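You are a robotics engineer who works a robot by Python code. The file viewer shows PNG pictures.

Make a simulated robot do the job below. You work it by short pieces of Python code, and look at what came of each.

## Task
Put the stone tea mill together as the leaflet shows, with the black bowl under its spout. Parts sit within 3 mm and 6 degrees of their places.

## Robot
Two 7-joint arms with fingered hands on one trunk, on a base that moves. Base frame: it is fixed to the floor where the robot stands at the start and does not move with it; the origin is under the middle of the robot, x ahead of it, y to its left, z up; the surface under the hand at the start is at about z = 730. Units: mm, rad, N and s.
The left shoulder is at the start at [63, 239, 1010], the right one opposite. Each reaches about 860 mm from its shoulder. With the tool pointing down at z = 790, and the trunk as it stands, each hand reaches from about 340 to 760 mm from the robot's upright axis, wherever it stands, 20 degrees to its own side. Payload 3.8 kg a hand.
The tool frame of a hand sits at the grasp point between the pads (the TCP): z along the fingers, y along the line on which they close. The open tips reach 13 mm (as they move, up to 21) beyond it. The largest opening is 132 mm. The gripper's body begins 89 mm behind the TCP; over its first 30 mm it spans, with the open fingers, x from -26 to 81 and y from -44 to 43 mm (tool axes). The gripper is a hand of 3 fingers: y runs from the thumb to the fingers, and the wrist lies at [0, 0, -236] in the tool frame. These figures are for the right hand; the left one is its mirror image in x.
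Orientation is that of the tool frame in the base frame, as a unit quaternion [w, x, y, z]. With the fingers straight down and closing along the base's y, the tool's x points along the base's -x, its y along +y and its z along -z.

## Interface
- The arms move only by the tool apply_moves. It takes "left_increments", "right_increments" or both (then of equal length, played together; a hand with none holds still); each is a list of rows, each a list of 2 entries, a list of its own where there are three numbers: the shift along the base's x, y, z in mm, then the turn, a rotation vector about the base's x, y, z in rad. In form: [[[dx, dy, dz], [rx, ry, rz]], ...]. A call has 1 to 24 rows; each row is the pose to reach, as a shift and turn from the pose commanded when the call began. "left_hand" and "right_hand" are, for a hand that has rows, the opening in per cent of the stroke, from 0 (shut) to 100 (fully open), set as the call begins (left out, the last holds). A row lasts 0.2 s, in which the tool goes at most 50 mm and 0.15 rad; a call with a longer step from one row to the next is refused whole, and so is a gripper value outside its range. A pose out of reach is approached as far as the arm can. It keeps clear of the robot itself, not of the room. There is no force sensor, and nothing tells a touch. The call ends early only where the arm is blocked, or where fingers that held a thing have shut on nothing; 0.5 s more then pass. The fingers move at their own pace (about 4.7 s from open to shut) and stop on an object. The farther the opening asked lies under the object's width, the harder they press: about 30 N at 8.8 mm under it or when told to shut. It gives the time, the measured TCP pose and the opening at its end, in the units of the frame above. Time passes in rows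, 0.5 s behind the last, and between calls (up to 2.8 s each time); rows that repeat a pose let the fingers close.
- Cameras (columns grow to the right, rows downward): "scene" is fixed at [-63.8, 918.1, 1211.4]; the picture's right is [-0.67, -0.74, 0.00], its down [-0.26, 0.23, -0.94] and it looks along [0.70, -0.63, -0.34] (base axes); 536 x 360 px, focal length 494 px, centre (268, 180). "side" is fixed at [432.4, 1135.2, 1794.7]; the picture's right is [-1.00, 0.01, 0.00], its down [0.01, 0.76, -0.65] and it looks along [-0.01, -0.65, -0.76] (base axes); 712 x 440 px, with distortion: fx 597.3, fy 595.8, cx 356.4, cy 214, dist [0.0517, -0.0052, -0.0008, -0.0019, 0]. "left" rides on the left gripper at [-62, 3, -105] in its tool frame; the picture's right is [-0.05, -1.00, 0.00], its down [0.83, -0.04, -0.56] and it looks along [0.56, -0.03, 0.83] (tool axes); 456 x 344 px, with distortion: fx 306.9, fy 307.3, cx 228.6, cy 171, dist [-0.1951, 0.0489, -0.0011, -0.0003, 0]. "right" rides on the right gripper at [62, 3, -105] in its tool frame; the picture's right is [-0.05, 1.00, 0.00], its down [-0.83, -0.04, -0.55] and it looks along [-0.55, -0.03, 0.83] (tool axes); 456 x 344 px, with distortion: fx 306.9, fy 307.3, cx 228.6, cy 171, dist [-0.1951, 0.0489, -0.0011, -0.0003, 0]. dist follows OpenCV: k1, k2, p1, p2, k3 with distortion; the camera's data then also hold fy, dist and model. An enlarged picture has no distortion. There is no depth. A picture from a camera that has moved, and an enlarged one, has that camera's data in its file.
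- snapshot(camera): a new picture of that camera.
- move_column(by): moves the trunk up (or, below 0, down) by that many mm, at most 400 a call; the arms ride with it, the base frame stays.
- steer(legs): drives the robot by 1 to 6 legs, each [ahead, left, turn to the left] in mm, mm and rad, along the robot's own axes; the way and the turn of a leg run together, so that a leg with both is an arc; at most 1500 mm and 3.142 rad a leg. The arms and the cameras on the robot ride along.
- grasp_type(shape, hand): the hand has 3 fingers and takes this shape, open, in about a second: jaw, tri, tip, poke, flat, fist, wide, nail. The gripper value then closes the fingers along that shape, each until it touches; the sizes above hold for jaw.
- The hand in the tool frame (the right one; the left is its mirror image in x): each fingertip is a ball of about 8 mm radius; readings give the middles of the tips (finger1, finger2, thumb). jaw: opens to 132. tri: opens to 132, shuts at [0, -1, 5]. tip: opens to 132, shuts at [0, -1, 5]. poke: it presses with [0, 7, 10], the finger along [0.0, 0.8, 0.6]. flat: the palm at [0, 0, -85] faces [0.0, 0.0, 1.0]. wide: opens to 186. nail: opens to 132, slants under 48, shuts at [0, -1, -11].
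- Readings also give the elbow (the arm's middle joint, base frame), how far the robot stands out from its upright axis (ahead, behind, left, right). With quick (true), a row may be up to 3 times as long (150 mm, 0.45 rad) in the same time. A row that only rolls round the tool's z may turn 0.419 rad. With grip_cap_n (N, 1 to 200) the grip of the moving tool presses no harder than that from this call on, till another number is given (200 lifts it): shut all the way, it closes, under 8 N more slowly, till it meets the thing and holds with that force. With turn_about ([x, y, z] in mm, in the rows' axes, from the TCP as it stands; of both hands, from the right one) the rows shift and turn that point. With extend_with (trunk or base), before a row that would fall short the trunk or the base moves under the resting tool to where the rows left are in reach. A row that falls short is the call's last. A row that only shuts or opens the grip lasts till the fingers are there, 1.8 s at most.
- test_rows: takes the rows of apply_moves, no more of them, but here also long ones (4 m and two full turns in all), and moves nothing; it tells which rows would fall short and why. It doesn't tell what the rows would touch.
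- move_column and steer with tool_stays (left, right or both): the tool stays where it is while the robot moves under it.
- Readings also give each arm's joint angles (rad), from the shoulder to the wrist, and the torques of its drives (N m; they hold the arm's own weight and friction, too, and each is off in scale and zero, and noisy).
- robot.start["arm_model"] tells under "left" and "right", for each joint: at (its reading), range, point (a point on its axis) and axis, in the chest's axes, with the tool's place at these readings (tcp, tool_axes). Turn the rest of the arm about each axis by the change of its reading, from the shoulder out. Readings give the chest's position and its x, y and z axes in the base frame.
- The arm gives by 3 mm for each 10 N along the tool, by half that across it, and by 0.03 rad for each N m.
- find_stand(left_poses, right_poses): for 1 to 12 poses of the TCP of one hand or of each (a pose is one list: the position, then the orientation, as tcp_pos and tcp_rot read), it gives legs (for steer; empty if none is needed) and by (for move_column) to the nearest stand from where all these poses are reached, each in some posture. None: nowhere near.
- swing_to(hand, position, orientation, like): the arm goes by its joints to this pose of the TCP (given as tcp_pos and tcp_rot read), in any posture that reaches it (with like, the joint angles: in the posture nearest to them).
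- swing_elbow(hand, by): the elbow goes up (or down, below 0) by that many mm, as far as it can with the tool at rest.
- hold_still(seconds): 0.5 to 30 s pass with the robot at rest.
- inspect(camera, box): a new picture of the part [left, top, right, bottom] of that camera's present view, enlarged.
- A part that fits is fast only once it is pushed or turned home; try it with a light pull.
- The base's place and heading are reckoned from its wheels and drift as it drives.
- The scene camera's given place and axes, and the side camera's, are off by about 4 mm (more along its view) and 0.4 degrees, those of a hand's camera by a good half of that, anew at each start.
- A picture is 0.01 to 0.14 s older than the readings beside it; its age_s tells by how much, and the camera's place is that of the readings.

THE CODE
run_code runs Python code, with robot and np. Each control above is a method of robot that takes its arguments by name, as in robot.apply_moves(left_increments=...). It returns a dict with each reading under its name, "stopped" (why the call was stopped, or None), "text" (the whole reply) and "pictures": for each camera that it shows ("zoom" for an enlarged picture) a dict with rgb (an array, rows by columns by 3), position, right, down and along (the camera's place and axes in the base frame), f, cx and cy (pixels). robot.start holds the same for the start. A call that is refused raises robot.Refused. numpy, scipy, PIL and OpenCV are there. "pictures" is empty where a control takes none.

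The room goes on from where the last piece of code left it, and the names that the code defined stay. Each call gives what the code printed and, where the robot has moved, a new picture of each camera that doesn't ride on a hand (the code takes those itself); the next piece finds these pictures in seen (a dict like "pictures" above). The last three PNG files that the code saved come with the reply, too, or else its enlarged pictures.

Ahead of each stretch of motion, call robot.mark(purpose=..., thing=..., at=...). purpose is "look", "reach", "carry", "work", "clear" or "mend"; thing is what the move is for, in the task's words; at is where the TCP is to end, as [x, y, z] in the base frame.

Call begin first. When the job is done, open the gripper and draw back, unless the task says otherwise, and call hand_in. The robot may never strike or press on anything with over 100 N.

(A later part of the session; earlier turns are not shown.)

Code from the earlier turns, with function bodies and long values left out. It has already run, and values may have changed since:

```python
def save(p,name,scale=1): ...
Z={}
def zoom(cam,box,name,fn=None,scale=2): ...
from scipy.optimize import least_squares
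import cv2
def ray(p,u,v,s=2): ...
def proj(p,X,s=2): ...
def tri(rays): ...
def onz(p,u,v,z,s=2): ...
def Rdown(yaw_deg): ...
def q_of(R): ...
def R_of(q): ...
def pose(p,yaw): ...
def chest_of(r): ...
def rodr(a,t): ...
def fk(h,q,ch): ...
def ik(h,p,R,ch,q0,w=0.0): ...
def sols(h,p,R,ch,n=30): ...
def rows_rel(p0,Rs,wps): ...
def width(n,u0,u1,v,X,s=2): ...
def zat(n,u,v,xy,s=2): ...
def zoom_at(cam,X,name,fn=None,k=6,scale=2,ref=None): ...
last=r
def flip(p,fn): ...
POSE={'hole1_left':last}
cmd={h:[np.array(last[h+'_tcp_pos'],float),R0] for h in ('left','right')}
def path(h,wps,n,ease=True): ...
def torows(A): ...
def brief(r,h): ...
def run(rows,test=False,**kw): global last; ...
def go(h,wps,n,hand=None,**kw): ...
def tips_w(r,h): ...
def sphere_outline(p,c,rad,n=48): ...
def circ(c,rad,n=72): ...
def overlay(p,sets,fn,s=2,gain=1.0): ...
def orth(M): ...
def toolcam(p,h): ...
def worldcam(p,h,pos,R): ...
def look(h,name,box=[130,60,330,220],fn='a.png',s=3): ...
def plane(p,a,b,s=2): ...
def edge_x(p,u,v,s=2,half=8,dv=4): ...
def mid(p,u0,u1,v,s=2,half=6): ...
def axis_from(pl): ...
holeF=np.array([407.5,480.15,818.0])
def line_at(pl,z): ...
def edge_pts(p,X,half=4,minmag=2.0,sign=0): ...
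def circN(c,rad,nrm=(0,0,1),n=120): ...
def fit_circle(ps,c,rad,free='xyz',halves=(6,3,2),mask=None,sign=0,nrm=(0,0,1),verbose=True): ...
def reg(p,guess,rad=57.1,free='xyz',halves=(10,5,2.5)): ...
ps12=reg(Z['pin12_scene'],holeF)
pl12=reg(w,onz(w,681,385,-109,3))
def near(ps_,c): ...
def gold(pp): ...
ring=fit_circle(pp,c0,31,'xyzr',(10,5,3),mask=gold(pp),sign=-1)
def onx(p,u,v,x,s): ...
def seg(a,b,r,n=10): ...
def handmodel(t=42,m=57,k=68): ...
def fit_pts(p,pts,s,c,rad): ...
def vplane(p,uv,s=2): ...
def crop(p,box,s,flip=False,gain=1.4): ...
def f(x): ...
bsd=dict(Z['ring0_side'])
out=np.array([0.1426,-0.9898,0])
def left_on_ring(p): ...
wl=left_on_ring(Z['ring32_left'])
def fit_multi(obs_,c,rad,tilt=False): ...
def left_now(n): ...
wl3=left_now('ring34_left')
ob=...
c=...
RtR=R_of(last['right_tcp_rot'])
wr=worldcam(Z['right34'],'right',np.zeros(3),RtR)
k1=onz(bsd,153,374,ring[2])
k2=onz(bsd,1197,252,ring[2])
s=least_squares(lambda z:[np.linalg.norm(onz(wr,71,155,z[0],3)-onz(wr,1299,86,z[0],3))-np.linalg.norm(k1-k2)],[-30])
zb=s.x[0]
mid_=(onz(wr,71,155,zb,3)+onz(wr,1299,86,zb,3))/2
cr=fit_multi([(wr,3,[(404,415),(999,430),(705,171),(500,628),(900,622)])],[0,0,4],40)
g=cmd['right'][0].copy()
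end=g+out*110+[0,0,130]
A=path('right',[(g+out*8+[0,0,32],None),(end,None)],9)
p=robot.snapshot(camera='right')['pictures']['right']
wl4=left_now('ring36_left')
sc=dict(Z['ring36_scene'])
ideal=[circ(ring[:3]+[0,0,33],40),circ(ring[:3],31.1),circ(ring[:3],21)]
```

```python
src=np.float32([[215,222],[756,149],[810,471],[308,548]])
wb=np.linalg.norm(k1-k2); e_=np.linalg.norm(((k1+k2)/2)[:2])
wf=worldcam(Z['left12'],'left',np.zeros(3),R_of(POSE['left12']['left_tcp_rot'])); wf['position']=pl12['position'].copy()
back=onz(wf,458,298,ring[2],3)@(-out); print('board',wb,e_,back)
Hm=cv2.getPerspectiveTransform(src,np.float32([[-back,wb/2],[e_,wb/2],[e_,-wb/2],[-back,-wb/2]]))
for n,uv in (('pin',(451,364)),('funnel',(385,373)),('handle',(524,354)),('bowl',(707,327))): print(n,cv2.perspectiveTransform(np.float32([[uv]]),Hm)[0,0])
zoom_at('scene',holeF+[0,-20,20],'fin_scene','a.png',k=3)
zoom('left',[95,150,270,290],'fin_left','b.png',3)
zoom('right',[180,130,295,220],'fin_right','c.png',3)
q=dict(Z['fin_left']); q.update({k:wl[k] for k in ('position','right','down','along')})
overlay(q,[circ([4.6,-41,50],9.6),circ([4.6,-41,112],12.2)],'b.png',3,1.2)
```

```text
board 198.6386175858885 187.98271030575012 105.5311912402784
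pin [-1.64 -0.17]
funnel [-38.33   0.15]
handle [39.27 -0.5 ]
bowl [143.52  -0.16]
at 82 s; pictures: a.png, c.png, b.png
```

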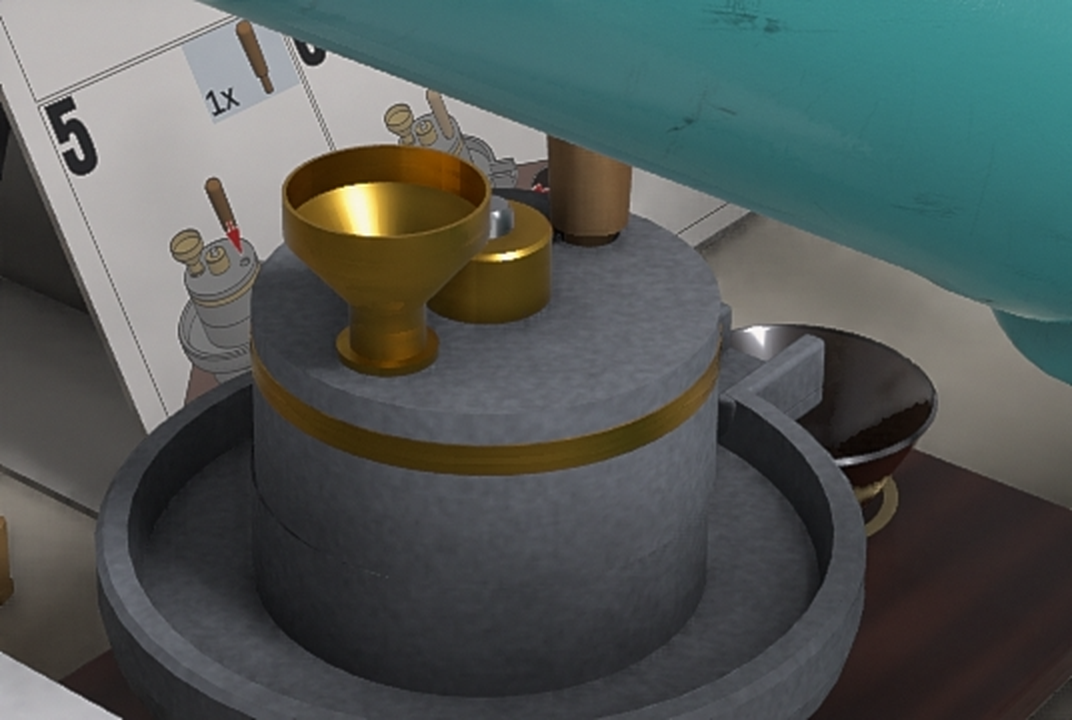

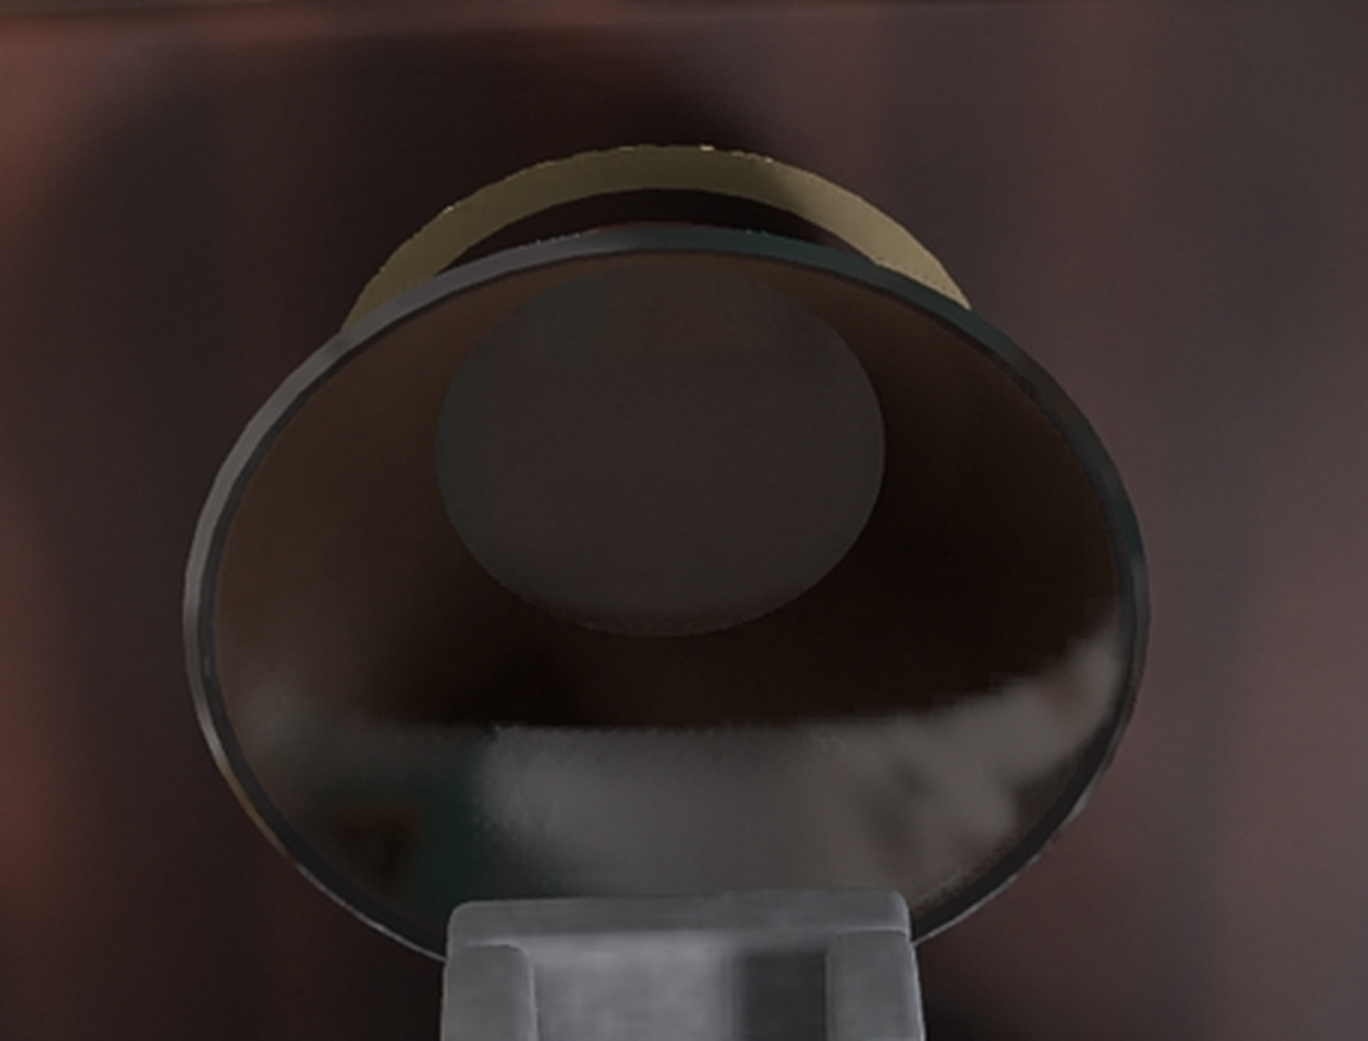

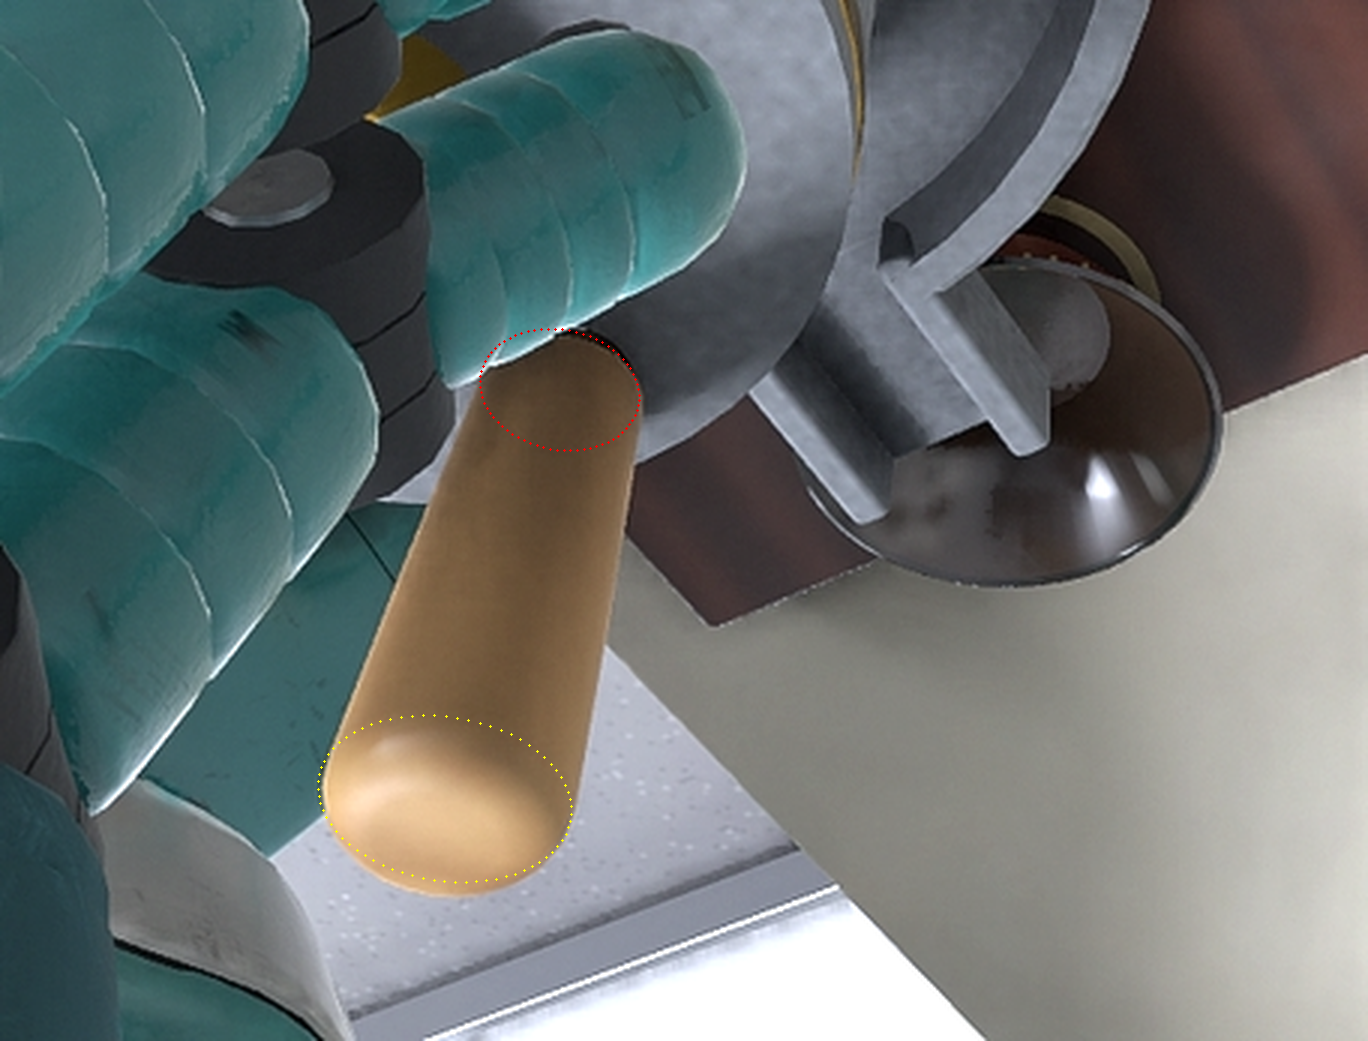

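Request:
hand_in()

```text
Handed in.
```

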